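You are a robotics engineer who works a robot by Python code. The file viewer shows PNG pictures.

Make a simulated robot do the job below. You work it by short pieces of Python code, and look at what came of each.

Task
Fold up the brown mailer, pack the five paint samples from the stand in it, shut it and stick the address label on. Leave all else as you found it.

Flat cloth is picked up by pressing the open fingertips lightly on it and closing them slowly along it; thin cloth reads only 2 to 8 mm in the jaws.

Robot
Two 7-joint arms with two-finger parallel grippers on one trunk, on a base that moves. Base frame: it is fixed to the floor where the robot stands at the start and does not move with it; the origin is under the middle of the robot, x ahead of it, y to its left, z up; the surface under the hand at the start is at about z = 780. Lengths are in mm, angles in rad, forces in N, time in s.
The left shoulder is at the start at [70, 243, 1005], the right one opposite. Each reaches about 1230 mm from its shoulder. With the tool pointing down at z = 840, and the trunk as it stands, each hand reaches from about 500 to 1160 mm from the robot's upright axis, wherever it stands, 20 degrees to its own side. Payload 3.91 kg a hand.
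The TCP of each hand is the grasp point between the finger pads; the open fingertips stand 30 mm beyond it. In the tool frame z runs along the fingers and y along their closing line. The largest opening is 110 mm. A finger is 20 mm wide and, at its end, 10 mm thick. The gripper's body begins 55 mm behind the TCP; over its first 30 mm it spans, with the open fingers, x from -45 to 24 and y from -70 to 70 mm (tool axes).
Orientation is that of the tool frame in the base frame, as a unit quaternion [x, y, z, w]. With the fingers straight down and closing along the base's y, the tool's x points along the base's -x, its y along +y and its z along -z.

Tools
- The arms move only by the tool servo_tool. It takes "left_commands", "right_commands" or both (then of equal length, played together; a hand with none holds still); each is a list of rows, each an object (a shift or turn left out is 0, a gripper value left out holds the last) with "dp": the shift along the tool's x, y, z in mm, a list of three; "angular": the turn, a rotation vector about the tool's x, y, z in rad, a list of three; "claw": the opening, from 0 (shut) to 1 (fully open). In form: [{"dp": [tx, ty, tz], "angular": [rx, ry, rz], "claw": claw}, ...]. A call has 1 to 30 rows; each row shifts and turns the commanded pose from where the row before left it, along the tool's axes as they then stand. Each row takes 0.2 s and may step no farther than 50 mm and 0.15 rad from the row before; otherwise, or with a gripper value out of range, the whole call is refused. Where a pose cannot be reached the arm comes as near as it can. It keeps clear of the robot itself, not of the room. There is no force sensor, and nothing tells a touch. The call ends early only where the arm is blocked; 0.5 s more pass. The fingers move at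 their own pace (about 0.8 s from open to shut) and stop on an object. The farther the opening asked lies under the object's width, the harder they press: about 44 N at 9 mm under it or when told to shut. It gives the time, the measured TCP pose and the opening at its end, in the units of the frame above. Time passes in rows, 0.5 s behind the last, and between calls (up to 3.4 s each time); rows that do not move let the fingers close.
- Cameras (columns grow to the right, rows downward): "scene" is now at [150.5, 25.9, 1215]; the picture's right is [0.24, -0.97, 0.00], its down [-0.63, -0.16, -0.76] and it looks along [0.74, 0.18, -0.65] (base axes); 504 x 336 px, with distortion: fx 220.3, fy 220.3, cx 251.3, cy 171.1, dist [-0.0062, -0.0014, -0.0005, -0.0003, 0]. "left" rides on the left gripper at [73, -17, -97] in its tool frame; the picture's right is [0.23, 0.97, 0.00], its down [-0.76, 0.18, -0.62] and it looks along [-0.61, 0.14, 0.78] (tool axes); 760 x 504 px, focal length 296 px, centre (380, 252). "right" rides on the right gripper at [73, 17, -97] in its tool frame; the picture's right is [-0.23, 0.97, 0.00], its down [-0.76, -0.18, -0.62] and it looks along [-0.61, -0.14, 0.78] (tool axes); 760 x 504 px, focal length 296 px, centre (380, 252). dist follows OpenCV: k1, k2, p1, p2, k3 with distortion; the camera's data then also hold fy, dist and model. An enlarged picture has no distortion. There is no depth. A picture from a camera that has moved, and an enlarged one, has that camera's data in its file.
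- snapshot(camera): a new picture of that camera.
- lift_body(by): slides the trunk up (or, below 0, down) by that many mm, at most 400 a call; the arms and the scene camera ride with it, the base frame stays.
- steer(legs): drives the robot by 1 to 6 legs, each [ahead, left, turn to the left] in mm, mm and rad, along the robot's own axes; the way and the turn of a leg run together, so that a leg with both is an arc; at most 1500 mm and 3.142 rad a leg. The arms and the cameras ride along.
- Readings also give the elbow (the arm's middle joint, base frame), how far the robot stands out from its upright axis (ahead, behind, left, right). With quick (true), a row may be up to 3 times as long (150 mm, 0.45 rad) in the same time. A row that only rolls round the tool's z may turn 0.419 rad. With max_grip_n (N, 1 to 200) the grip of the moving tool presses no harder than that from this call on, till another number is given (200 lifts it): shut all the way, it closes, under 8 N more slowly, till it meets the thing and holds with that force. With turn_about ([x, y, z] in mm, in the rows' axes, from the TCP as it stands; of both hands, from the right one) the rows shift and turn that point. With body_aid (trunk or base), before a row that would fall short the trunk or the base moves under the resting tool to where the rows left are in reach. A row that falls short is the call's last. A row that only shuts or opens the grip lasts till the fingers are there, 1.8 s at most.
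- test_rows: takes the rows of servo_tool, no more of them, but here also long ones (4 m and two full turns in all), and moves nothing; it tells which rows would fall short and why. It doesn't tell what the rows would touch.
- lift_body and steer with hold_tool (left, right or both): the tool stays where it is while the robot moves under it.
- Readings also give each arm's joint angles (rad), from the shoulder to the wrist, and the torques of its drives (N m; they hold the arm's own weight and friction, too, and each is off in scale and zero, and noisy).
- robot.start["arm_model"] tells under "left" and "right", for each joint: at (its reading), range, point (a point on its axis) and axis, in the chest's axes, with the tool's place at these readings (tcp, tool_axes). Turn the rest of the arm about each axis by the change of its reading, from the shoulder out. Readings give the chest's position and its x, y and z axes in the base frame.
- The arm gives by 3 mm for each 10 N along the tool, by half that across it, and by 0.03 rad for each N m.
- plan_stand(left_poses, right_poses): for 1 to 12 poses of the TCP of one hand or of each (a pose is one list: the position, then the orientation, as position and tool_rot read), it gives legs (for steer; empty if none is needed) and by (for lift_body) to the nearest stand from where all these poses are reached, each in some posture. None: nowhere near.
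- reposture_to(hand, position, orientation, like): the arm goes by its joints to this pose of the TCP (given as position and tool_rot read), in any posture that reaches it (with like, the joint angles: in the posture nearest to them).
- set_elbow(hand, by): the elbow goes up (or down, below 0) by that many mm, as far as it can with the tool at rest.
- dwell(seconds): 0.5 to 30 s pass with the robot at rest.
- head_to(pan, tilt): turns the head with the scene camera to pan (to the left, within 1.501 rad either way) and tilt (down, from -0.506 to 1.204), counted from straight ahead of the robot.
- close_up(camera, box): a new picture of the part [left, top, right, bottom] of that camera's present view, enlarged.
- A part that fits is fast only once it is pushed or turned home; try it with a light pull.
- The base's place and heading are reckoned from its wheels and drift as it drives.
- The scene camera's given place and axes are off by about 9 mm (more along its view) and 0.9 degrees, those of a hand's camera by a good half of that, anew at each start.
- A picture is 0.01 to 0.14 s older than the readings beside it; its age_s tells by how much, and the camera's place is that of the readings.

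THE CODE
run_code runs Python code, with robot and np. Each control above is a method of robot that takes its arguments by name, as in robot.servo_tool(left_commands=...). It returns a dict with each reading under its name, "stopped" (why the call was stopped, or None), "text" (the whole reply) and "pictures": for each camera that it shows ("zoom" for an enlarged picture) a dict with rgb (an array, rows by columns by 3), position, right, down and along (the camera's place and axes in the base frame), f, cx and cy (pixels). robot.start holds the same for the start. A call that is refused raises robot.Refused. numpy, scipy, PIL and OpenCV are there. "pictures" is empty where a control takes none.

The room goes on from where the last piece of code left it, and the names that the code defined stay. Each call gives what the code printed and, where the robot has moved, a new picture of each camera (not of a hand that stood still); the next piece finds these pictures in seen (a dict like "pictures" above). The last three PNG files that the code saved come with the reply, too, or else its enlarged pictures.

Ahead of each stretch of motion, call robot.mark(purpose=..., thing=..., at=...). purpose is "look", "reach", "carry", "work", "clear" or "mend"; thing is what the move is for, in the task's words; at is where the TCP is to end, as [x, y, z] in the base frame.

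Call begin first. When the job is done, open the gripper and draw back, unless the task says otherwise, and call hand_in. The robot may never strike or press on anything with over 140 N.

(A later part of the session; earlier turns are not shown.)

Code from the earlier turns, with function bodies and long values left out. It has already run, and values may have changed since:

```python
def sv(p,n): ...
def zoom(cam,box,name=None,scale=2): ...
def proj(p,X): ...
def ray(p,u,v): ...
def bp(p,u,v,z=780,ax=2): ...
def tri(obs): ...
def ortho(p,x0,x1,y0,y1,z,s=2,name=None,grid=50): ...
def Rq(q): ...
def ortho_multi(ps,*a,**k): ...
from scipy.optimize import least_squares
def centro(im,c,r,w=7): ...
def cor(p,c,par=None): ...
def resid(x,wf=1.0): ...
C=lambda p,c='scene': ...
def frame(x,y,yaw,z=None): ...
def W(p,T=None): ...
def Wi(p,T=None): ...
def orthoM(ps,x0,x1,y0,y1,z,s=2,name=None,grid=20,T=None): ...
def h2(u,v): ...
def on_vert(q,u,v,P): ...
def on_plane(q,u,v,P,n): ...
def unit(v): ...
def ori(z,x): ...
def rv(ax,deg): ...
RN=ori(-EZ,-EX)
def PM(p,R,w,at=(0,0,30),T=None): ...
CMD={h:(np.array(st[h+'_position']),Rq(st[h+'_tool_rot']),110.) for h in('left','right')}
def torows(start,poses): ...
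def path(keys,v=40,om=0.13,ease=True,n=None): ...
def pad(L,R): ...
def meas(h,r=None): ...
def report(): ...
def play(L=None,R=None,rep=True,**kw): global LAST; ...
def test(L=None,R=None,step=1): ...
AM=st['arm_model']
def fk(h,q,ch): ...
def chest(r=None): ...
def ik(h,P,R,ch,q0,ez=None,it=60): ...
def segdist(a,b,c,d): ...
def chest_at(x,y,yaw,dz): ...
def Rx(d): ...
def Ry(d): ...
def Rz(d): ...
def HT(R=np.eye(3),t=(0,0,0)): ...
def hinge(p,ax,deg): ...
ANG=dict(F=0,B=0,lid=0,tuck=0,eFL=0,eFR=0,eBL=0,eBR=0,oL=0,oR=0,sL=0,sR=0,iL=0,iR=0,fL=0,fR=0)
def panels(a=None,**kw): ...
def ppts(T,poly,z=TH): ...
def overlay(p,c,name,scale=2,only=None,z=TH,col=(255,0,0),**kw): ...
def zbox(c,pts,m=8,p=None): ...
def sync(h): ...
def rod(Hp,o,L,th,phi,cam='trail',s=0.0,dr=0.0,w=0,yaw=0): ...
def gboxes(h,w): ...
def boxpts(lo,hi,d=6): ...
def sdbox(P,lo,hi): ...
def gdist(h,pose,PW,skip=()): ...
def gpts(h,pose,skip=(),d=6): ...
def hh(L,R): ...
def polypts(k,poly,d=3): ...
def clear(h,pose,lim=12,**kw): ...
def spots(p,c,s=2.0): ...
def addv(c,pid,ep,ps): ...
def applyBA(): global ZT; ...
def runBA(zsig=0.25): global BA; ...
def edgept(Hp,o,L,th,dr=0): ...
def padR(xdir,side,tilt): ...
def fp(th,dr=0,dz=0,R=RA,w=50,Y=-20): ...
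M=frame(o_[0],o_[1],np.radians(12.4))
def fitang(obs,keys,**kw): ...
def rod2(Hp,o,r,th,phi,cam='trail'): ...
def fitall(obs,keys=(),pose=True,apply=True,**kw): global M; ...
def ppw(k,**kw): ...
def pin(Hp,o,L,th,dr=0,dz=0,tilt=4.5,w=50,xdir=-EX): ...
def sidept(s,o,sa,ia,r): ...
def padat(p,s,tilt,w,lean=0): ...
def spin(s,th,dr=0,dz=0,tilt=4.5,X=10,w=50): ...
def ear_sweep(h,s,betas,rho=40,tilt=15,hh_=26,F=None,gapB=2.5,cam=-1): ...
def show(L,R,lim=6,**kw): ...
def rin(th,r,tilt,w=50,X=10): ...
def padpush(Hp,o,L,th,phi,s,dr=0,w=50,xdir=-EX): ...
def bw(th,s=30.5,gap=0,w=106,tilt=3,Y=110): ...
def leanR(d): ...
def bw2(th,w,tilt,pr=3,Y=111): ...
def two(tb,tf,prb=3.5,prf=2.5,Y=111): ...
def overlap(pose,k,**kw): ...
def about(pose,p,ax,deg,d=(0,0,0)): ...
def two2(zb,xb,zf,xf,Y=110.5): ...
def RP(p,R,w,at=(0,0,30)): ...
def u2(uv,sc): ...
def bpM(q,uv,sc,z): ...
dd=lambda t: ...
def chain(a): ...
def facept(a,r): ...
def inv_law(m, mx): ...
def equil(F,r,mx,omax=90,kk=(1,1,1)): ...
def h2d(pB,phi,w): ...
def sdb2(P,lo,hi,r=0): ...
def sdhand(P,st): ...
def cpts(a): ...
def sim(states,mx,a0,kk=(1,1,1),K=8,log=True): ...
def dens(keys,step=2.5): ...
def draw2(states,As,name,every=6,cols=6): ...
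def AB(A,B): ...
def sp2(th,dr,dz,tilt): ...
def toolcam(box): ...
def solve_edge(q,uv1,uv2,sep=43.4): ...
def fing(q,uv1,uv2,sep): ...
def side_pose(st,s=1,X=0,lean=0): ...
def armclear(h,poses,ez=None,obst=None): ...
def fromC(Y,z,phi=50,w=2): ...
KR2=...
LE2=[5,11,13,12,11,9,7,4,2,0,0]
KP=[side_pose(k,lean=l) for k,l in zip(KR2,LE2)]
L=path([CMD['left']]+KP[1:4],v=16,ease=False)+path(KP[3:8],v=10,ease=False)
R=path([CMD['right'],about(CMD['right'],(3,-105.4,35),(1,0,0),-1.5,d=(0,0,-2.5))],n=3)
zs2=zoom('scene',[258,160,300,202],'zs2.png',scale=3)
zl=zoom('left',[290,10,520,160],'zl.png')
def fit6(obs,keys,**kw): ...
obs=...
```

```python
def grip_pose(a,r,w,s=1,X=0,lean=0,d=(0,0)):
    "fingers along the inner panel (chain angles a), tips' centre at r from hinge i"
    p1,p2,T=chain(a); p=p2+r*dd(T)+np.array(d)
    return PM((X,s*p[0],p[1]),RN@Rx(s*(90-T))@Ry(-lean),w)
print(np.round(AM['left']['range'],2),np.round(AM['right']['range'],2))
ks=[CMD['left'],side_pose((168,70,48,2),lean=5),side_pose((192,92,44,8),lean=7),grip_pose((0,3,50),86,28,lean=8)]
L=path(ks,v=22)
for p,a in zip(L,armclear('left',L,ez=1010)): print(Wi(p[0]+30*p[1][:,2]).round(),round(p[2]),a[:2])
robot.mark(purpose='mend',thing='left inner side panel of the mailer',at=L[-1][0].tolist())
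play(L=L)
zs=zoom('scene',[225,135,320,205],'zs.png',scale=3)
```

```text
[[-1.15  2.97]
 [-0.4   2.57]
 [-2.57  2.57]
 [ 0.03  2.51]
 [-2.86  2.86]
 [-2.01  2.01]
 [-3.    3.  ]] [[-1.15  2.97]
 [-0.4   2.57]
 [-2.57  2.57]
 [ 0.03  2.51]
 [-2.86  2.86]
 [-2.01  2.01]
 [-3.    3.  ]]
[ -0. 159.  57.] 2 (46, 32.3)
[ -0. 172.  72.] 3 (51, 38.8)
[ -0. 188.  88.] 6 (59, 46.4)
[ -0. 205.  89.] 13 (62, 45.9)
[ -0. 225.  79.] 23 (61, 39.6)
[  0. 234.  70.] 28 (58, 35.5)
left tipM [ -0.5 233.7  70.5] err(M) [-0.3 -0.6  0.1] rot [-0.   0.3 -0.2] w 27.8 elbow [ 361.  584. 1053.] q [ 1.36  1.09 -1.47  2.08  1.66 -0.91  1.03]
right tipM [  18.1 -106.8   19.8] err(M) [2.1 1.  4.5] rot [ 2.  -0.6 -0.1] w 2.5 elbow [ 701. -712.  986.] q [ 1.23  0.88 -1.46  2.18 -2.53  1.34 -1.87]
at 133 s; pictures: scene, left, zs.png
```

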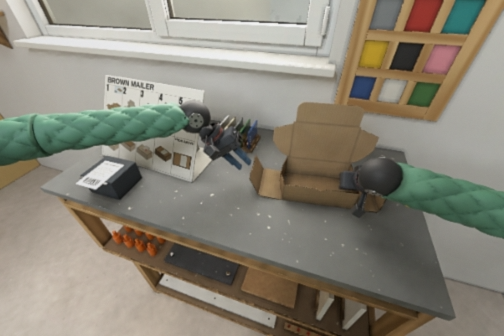

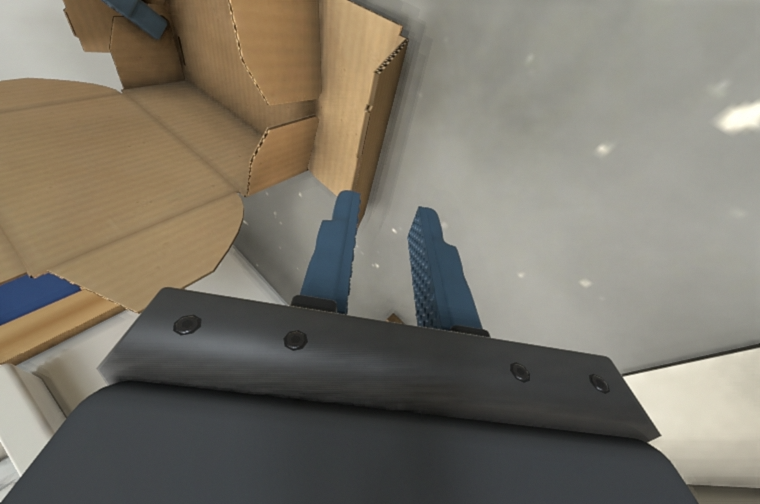

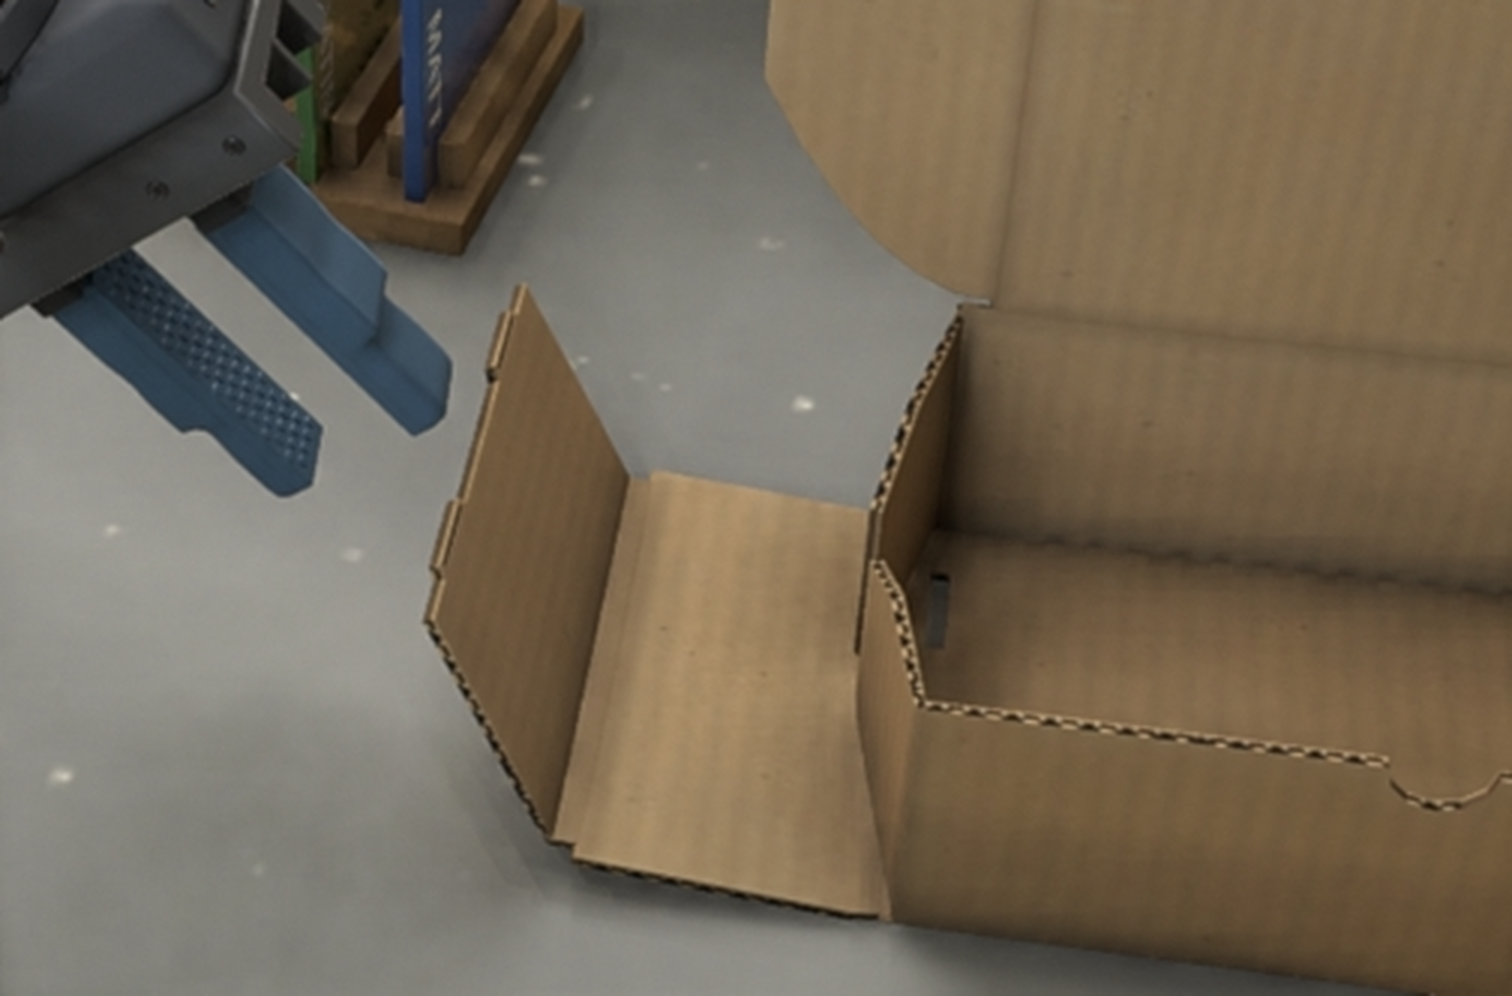

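```python
zl=zoom('left',[220,0,450,230],'zl.png')
obs=[(zs,'scene','oL',(-68,176.2,2.8),(574,855),3),(zs,'scene','oL',(68,176.2,2.8),(653,471),3),(zs,'scene','oL',(-68,108.5,1.4),(882,915),3),(zs,'scene','iL',(-61,248.6,1.4),(430,620),3),(zs,'scene','iL',(61,248.6,1.4),(521,285),3),(zs,'scene','iL',(-63,183,1.4),(551,838),3),(zs,'scene','F',(-133,105.4,1.4),(922,705),3),(zs,'scene','eFL',(-117,166.5,1.4),(880,565),3),(zs,'scene','B',(133,105.4,1.4),(961,308),3),(zs,'scene','eBL',(117,166.5,1.4),(876,510),3)]
fitall(obs,keys=['oL','iL','F','B','eFL','eBL'],apply=False,oL=5,sL=1,iL=55)
overlay(zl,'left','o1.png',oL=5,sL=1,iL=54)
```

```text
shift [ 1.67 -0.84 -0.02] {'oL': 5.1, 'iL': 59.2, 'F': 88.6, 'B': 88.0, 'eFL': 79.0, 'eBL': 77.0} res [ 0.9  0.2  0.7 -0.5 -0.8  0.6  0.   0.5  0.1  0.1 -0.  -0.  -0.2 -0.2 -0.  -1.2 -0.8  0.6  0.1 -0.3]
M [875.6 -80.4] 15.99
at 133 s; pictures: zl.png, o1.png
```

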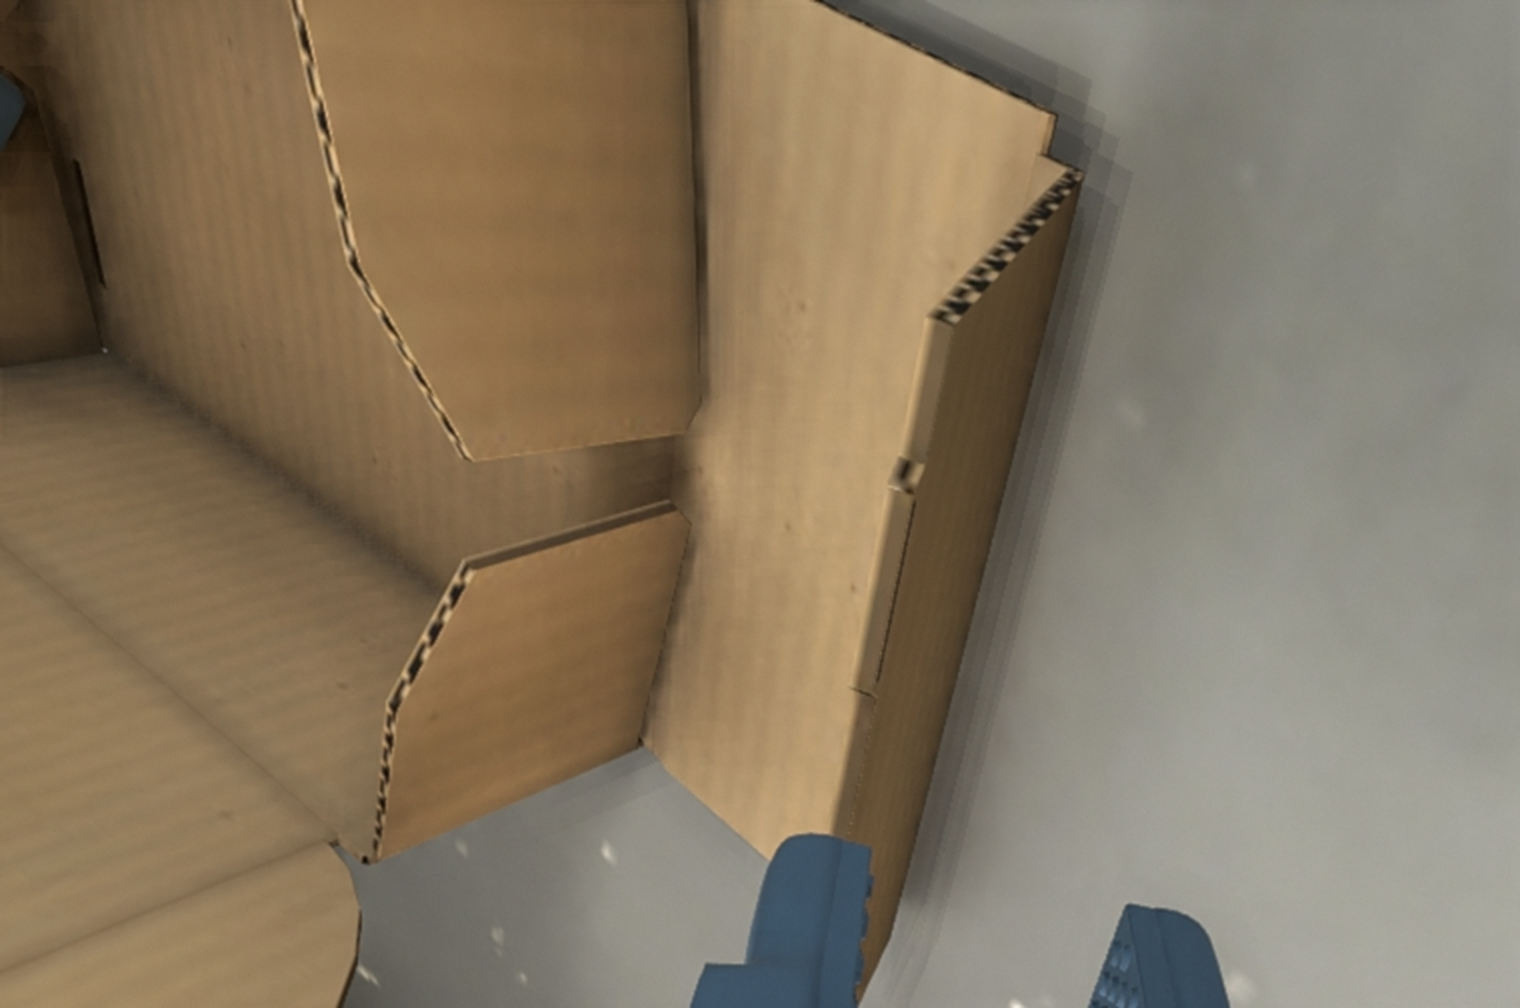

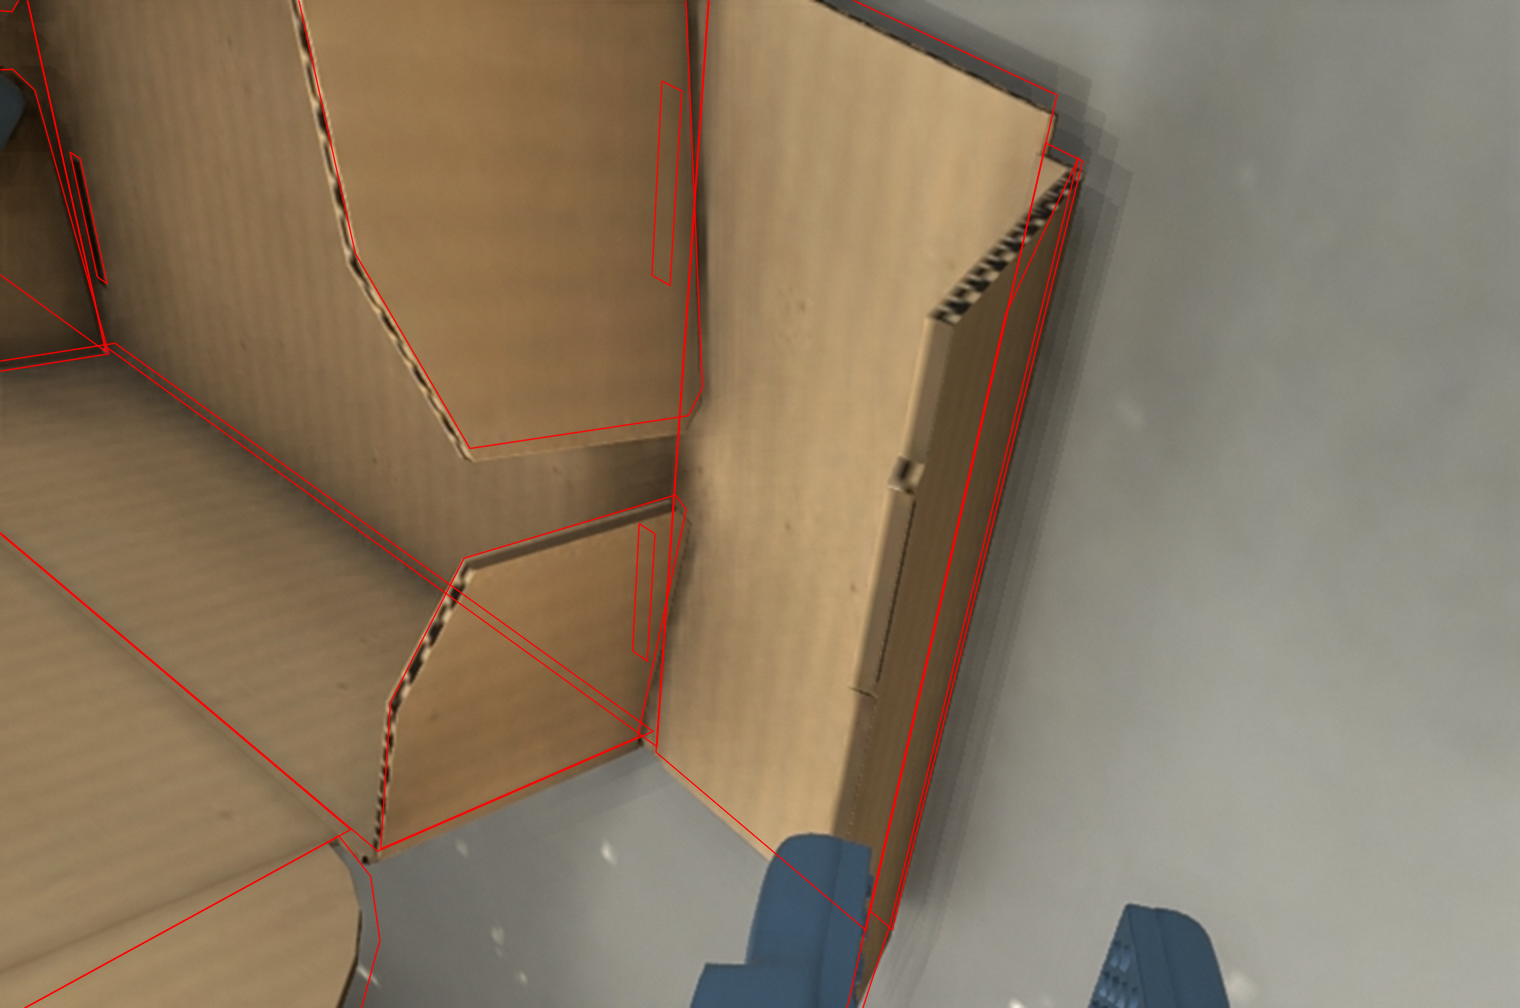

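```python
fitall(obs,keys=['oL','iL','F','B','eFL','eBL'],oL=5,sL=1,iL=55)
a0=(5,1,59)
L=path([CMD['left'],grip_pose(a0,76,22,lean=8),grip_pose(a0,52,16,lean=8),grip_pose(a0,30,12,lean=8)],v=20)+[grip_pose(a0,30,0,lean=8)]*3
robot.mark(purpose='reach',thing='left inner side panel of the mailer',at=L[-1][0].tolist())
play(L=L)
def gp(a,b=1.5): return grip_pose(a,30,0,lean=8,d=-b*dd(a[0]))
L=path([CMD['left'],gp((20,4,41)),gp((35,3,27)),gp((48,0,14))],v=9)
robot.mark(purpose='work',thing='left side wall of the mailer',at=L[-1][0].tolist())
play(L=L)
zs=zoom('scene',[235,130,330,205],'zs.png',scale=3)
```

```text
shift [ 1.67 -0.84 -0.02] {'oL': 5.1, 'iL': 59.2, 'F': 88.6, 'B': 88.0, 'eFL': 79.0, 'eBL': 77.0} res [ 0.9  0.2  0.7 -0.5 -0.8  0.6  0.   0.5  0.1  0.1 -0.  -0.  -0.2 -0.2 -0.  -1.2 -0.8  0.6  0.1 -0.3]
M [877.5 -80.8] 15.97
left tipM [ -0.2 194.9  35.5] err(M) [-0.  -0.2  0.4] rot [ 0.3  0.2 -0.3] w 2.0 elbow [ 430.  556. 1051.] q [ 1.41  0.96 -1.56  2.06  1.46 -1.06  1.21]
right tipM [  16.2 -105.5   19.6] err(M) [1.8 1.4 4.3] rot [ 2.  -0.6 -0.1] w 2.5 elbow [ 703. -709.  986.] q [ 1.23  0.87 -1.46  2.18 -2.53  1.35 -1.87]
left tipM [ -0.7 170.9  83. ] err(M) [-0.6 -0.3  1.1] rot [ 0.2 -0.  -0.3] w 2.0 elbow [ 439.  553. 1064.] q [ 1.46  0.94 -1.52  2.08  1.52 -1.06  1.24]
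right tipM [  15.9 -105.9   20. ] err(M) [1.6 1.1 4.7] rot [ 1.9 -0.5 -0.1] w 2.5 elbow [ 701. -710.  985.] q [ 1.23  0.88 -1.46  2.18 -2.52  1.35 -1.87]
at 137 s; pictures: scene, left, zs.png
```

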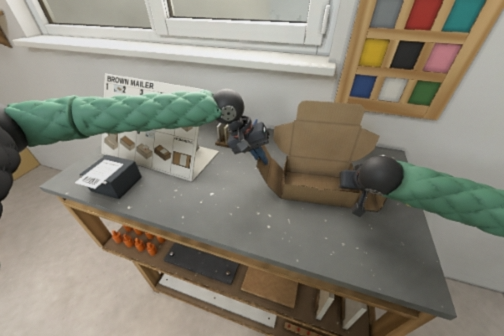

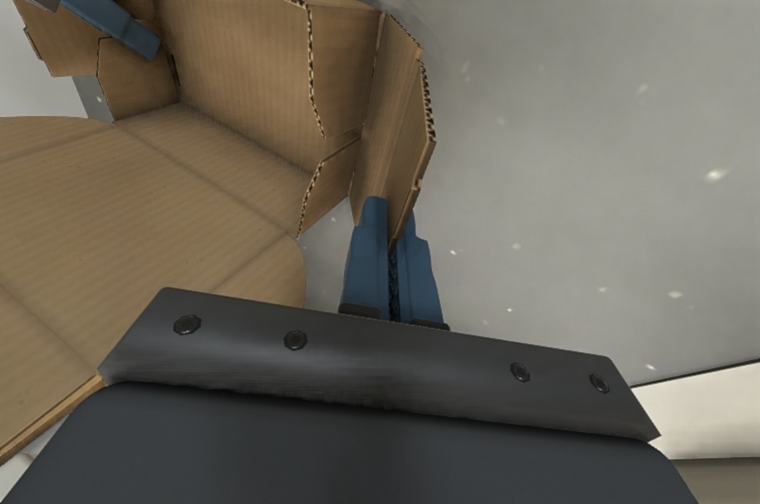

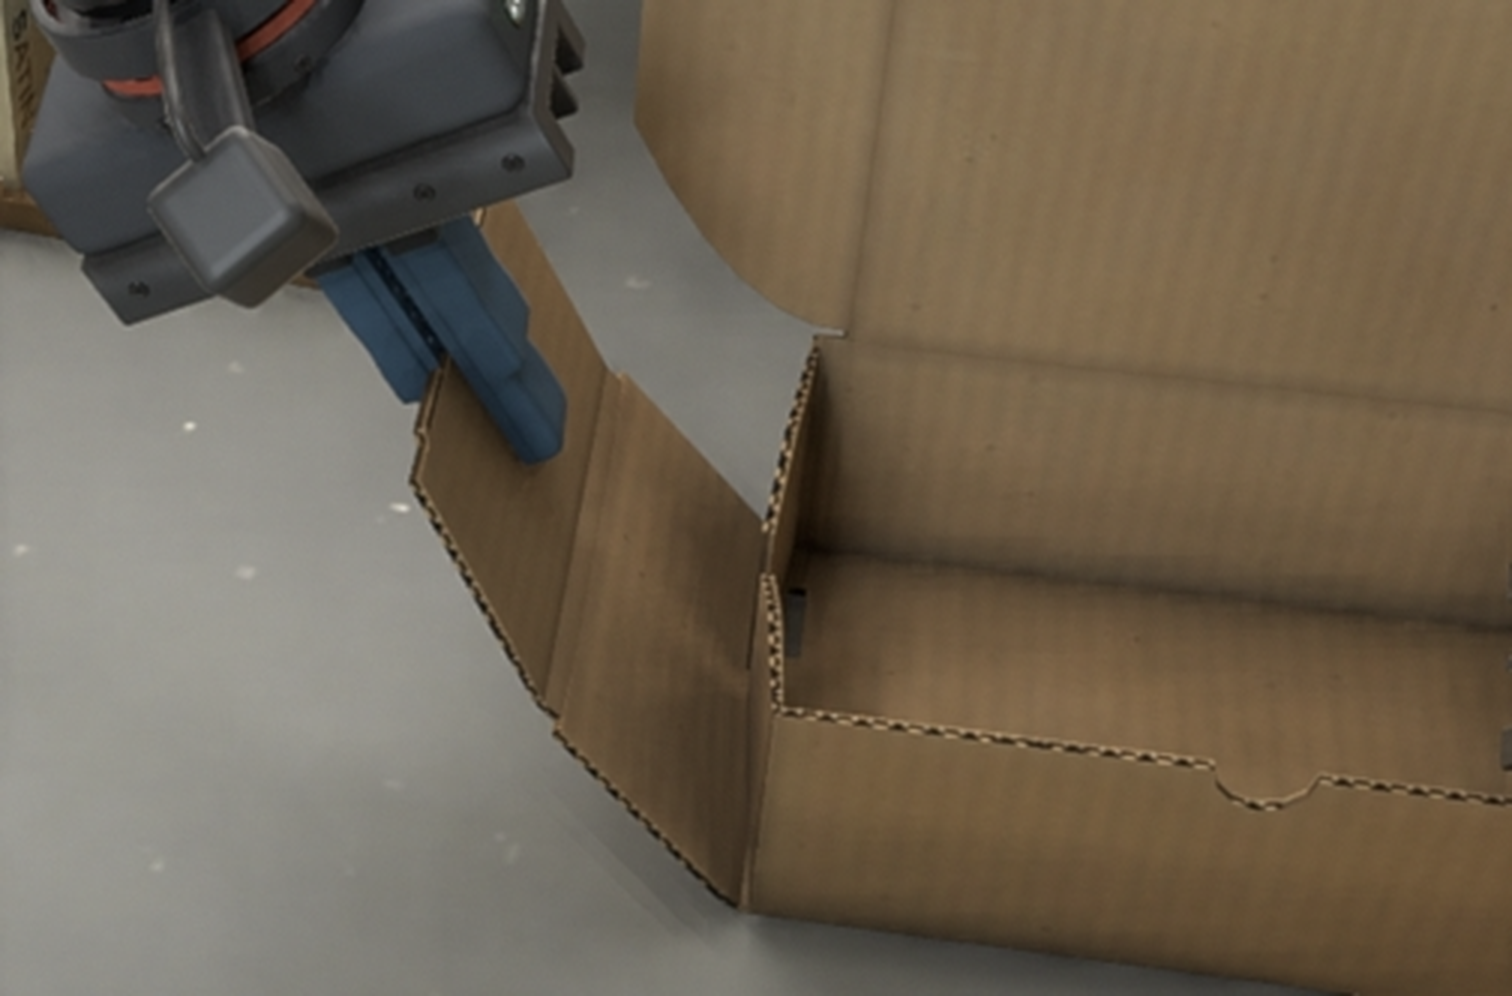

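```python
L=path([CMD['left'],gp((65,-4,-3)),gp((78,-8,-16)),gp((89,-10,-26))],v=10)
robot.mark(purpose='work',thing='left side wall of the mailer',at=L[-1][0].tolist())
play(L=L)
zs=zoom('scene',[240,125,335,205],'zs.png',scale=3)
```

```text
left tipM [ -0.3 128.4  99.5] err(M) [-0.3 -0.3  1.4] rot [-0.1 -0.1 -0.1] w 2.0 elbow [ 449.  546. 1055.] q [ 1.42  0.91 -1.48  2.07  1.55 -0.93  1.25]
right tipM [  16.1 -105.9   19.6] err(M) [1.8 1.1 4.4] rot [ 1.9 -0.3 -0.2] w 2.5 elbow [ 701. -712.  984.] q [ 1.23  0.87 -1.46  2.18 -2.52  1.35 -1.87]
at 139 s; pictures: scene, left, zs.png
```

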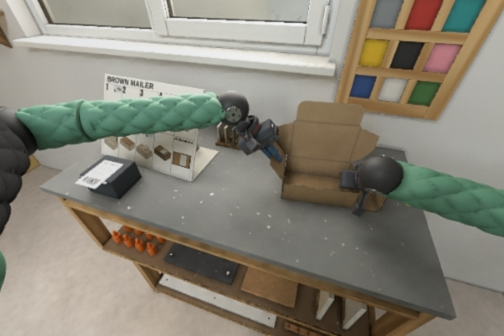

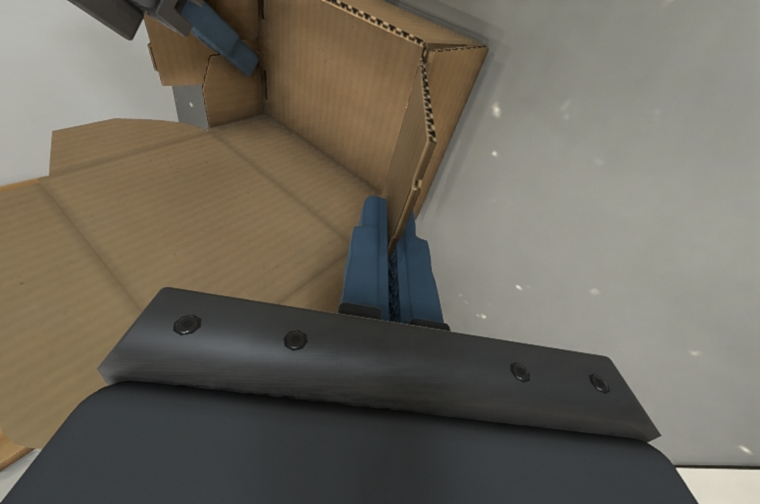

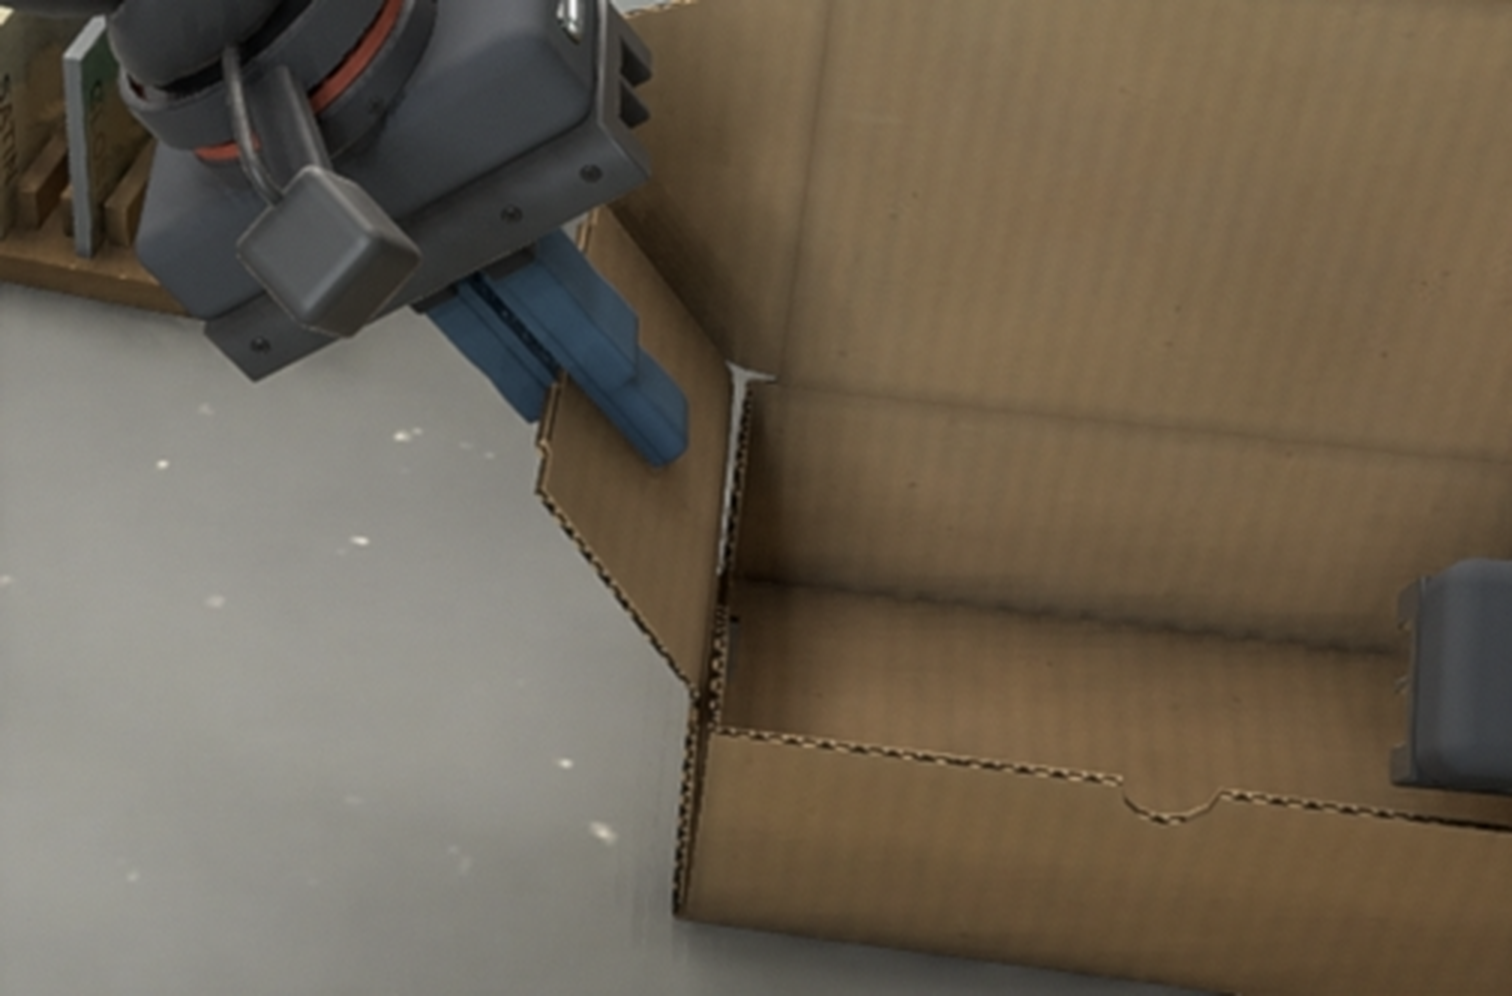

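```python
def cpose(Y,z,phi,w,s=1,X=0,lean=0): return PM((X,s*Y,z),RN@Rx(s*phi)@Ry(-lean),w)
c=CMD['left']
ks=[c,cpose(135,103,37,18,lean=8),cpose(168,124,38,18,lean=8),cpose(210,125,41,10,lean=9),cpose(228,95,45,4,lean=10),cpose(213,62,48,2,lean=10)]
L=[(c[0],c[1],14)]+path([(c[0],c[1],14)]+ks[1:],v=28)
for p,a in zip(L,armclear('left',L,ez=1030)): print(Wi(p[0]+30*p[1][:,2]).round(),round(p[2]),a[:2])
robot.mark(purpose='reach',thing='left side wall of the mailer',at=L[-1][0].tolist())
play(L=L)
zs=zoom('scene',[225,130,320,205],'zs.png',scale=3)
```

```text
[  0. 129.  98.] 14 (105, 107.4)
[  0. 142. 108.] 18 (106, 102.4)
[  0. 165. 124.] 18 (103, 91.8)
[  0. 192. 125.] 14 (90, 73.2)
[ -0. 215. 123.] 9 (81, 58.3)
[ -0. 228.  97.] 4 (64, 40.3)
[ -0. 221.  73.] 3 (50, 28.2)
[ -0. 213.  62.] 2 (44, 25.9)
left tipM [ -0.7 213.5  62.4] err(M) [-0.7  0.5  0.3] rot [-0.1 -0.3 -0.2] w 0.0 elbow [ 347.  586. 1029.] q [ 1.27  1.1  -1.44  2.08  1.71 -0.7   0.97]
right tipM [  16.2 -105.5   19.4] err(M) [1.9 1.5 4.2] rot [ 1.9 -0.3 -0.2] w 2.5 elbow [ 701. -712.  984.] q [ 1.23  0.87 -1.46  2.18 -2.52  1.35 -1.87]
at 141 s; pictures: scene, left, zs.png
```

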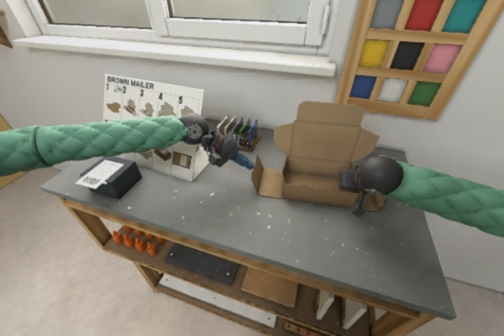

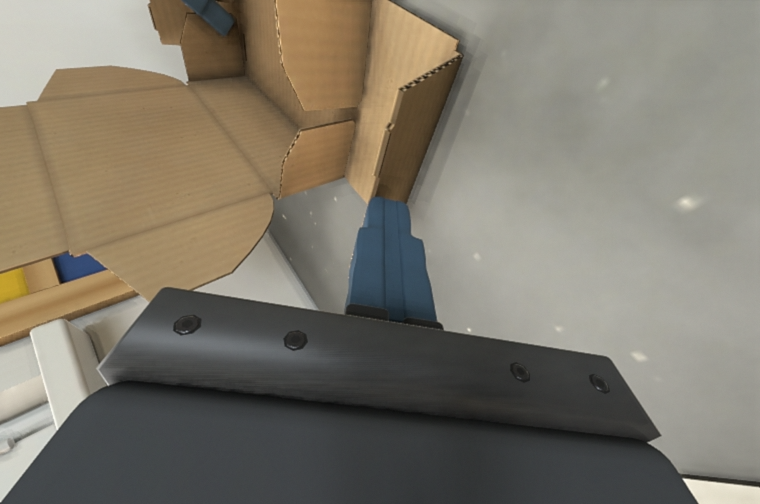

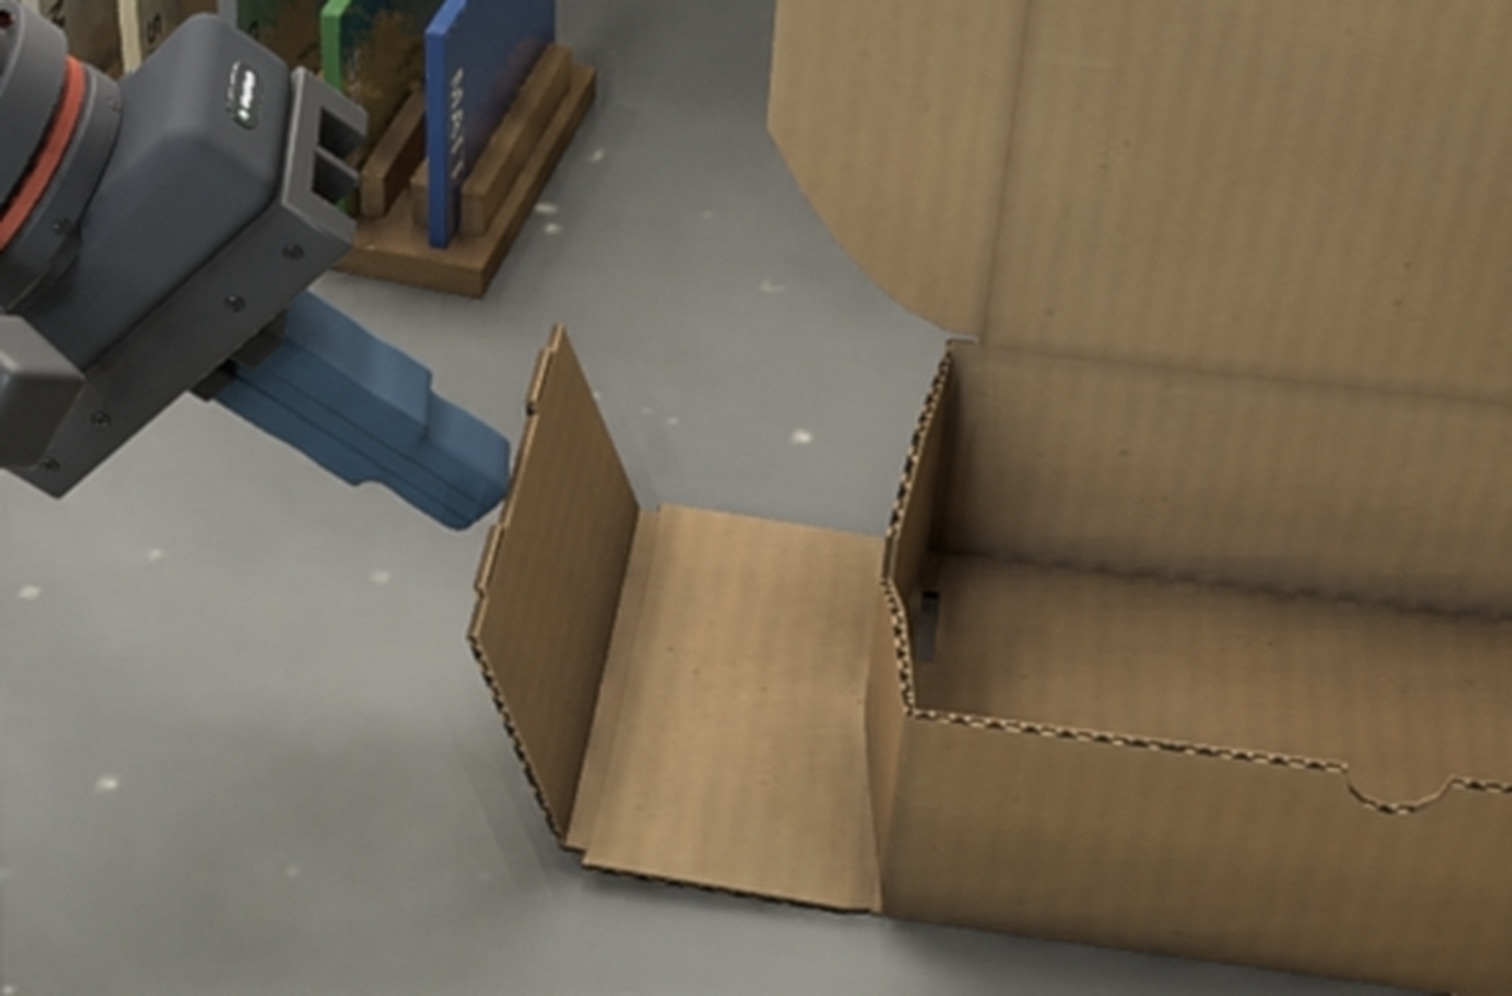

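```python
zl=zoom('left',[340,120,460,250],'zl.png'); zs2=zoom('scene',[238,150,280,200],'zs2.png',scale=3)
obs=[(zs,'scene','oL',(-68,176.2,2.8),(584,861),3),(zs,'scene','oL',(68,176.2,2.8),(659,504),3),(zs,'scene','oL',(-68,108.5,1.4),(874,910),3),(zs,'scene','iL',(-61,248.6,1.4),(473,637),3),(zs,'scene','iL',(61,248.6,1.4),(559,326),3),(zs,'scene','iL',(-63,183,1.4),(564,845),3),(zs,'scene','F',(-133,105.4,1.4),(909,713),3),(zs,'scene','eFL',(-117,166.5,1.4),(887,583),3),(zs,'scene','B',(133,105.4,1.4),(949,344),3),(zs,'scene','eBL',(117,166.5,1.4),(888,537),3)]
fitall(obs,keys=['oL','iL','F','B','eFL','eBL'],apply=False,oL=5,sL=1,iL=55)
```

```text
shift [ 0.31  0.34 -0.27] {'oL': 2.9, 'iL': 66.6, 'F': 88.7, 'B': 88.0, 'eFL': 82.4, 'eBL': 81.6} res [ 0.9  0.1  1.1 -0.7 -1.1  0.6  0.2  0.6 -0.1 -0.  -0.3  0.1  0.1 -0.2  0.  -1.1 -0.7  0.7  0.1 -0.3]
M [877.5 -80.8] 15.97
at 141 s; pictures: zl.png, zs2.png
```

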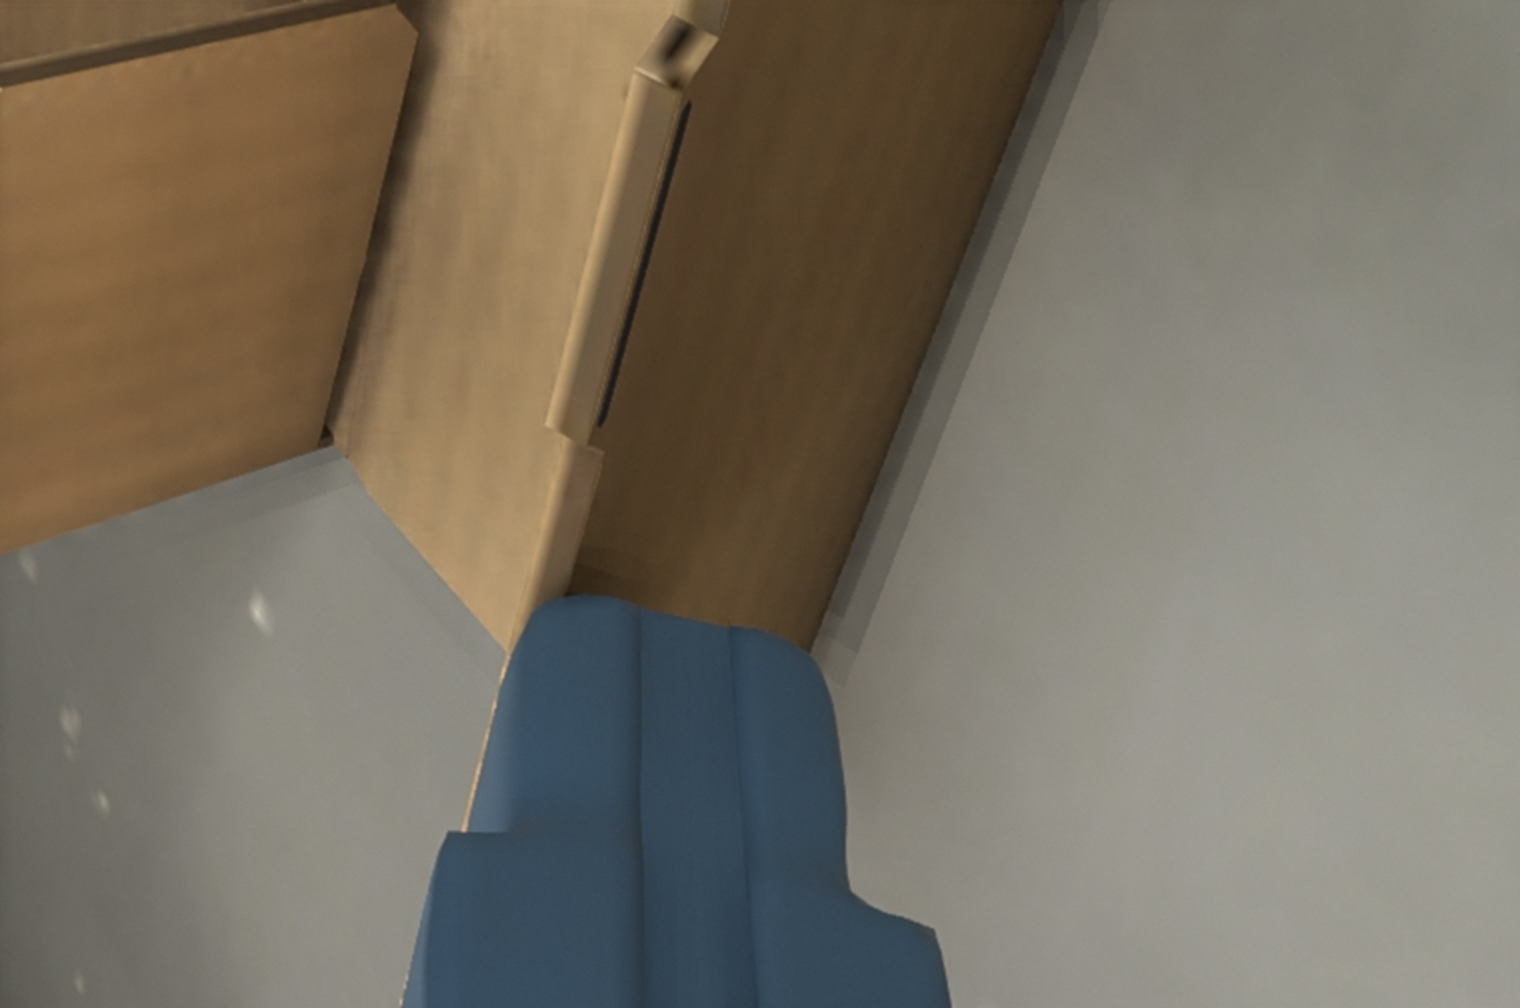

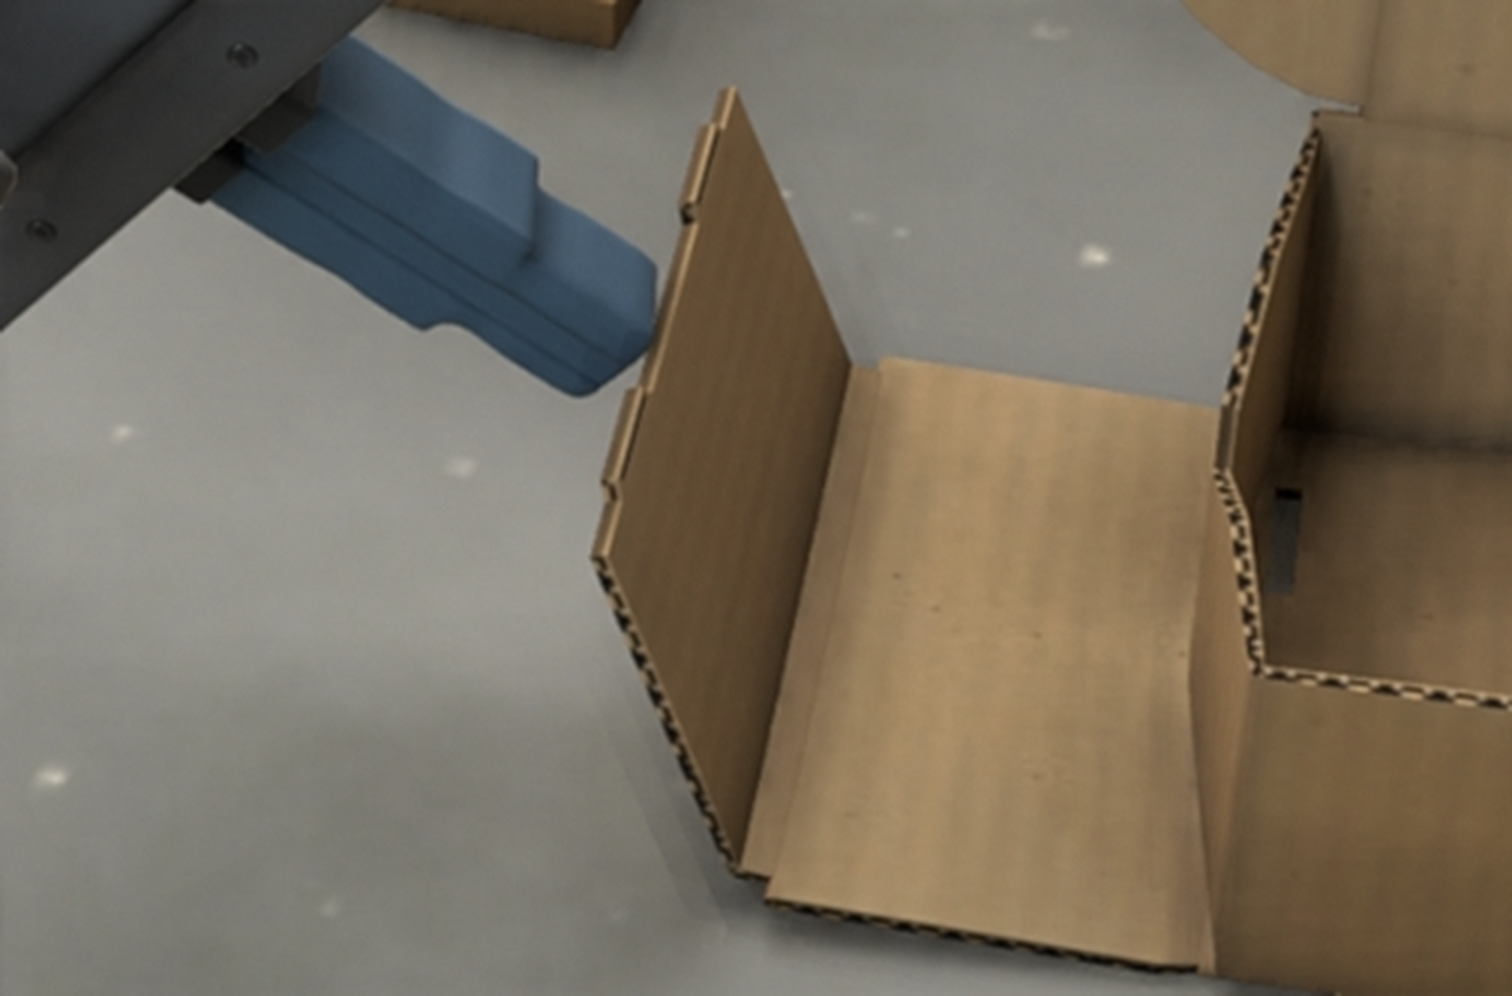

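```python
L=path([CMD['left'],cpose(228,70,46,2,lean=10),cpose(243,76,44,2,lean=10)],v=12)
robot.mark(purpose='mend',thing='left side wall of the mailer',at=L[-1][0].tolist())
play(L=L)
zs=zoom('scene',[225,130,320,205],'zs.png',scale=3)
```

```text
left tipM [ -1.3 242.3  76.9] err(M) [-1.2 -0.6  0.9] rot [-0.1  0.2 -0.1] w 0.0 elbow [ 332.  594. 1042.] q [ 1.31  1.14 -1.43  2.09  1.72 -0.8   0.96]
right tipM [  16.2 -105.6   19.4] err(M) [1.9 1.4 4.2] rot [ 1.9 -0.3 -0.2] w 2.5 elbow [ 701. -712.  984.] q [ 1.23  0.87 -1.46  2.18 -2.52  1.35 -1.87]
at 143 s; pictures: scene, left, zs.png
```

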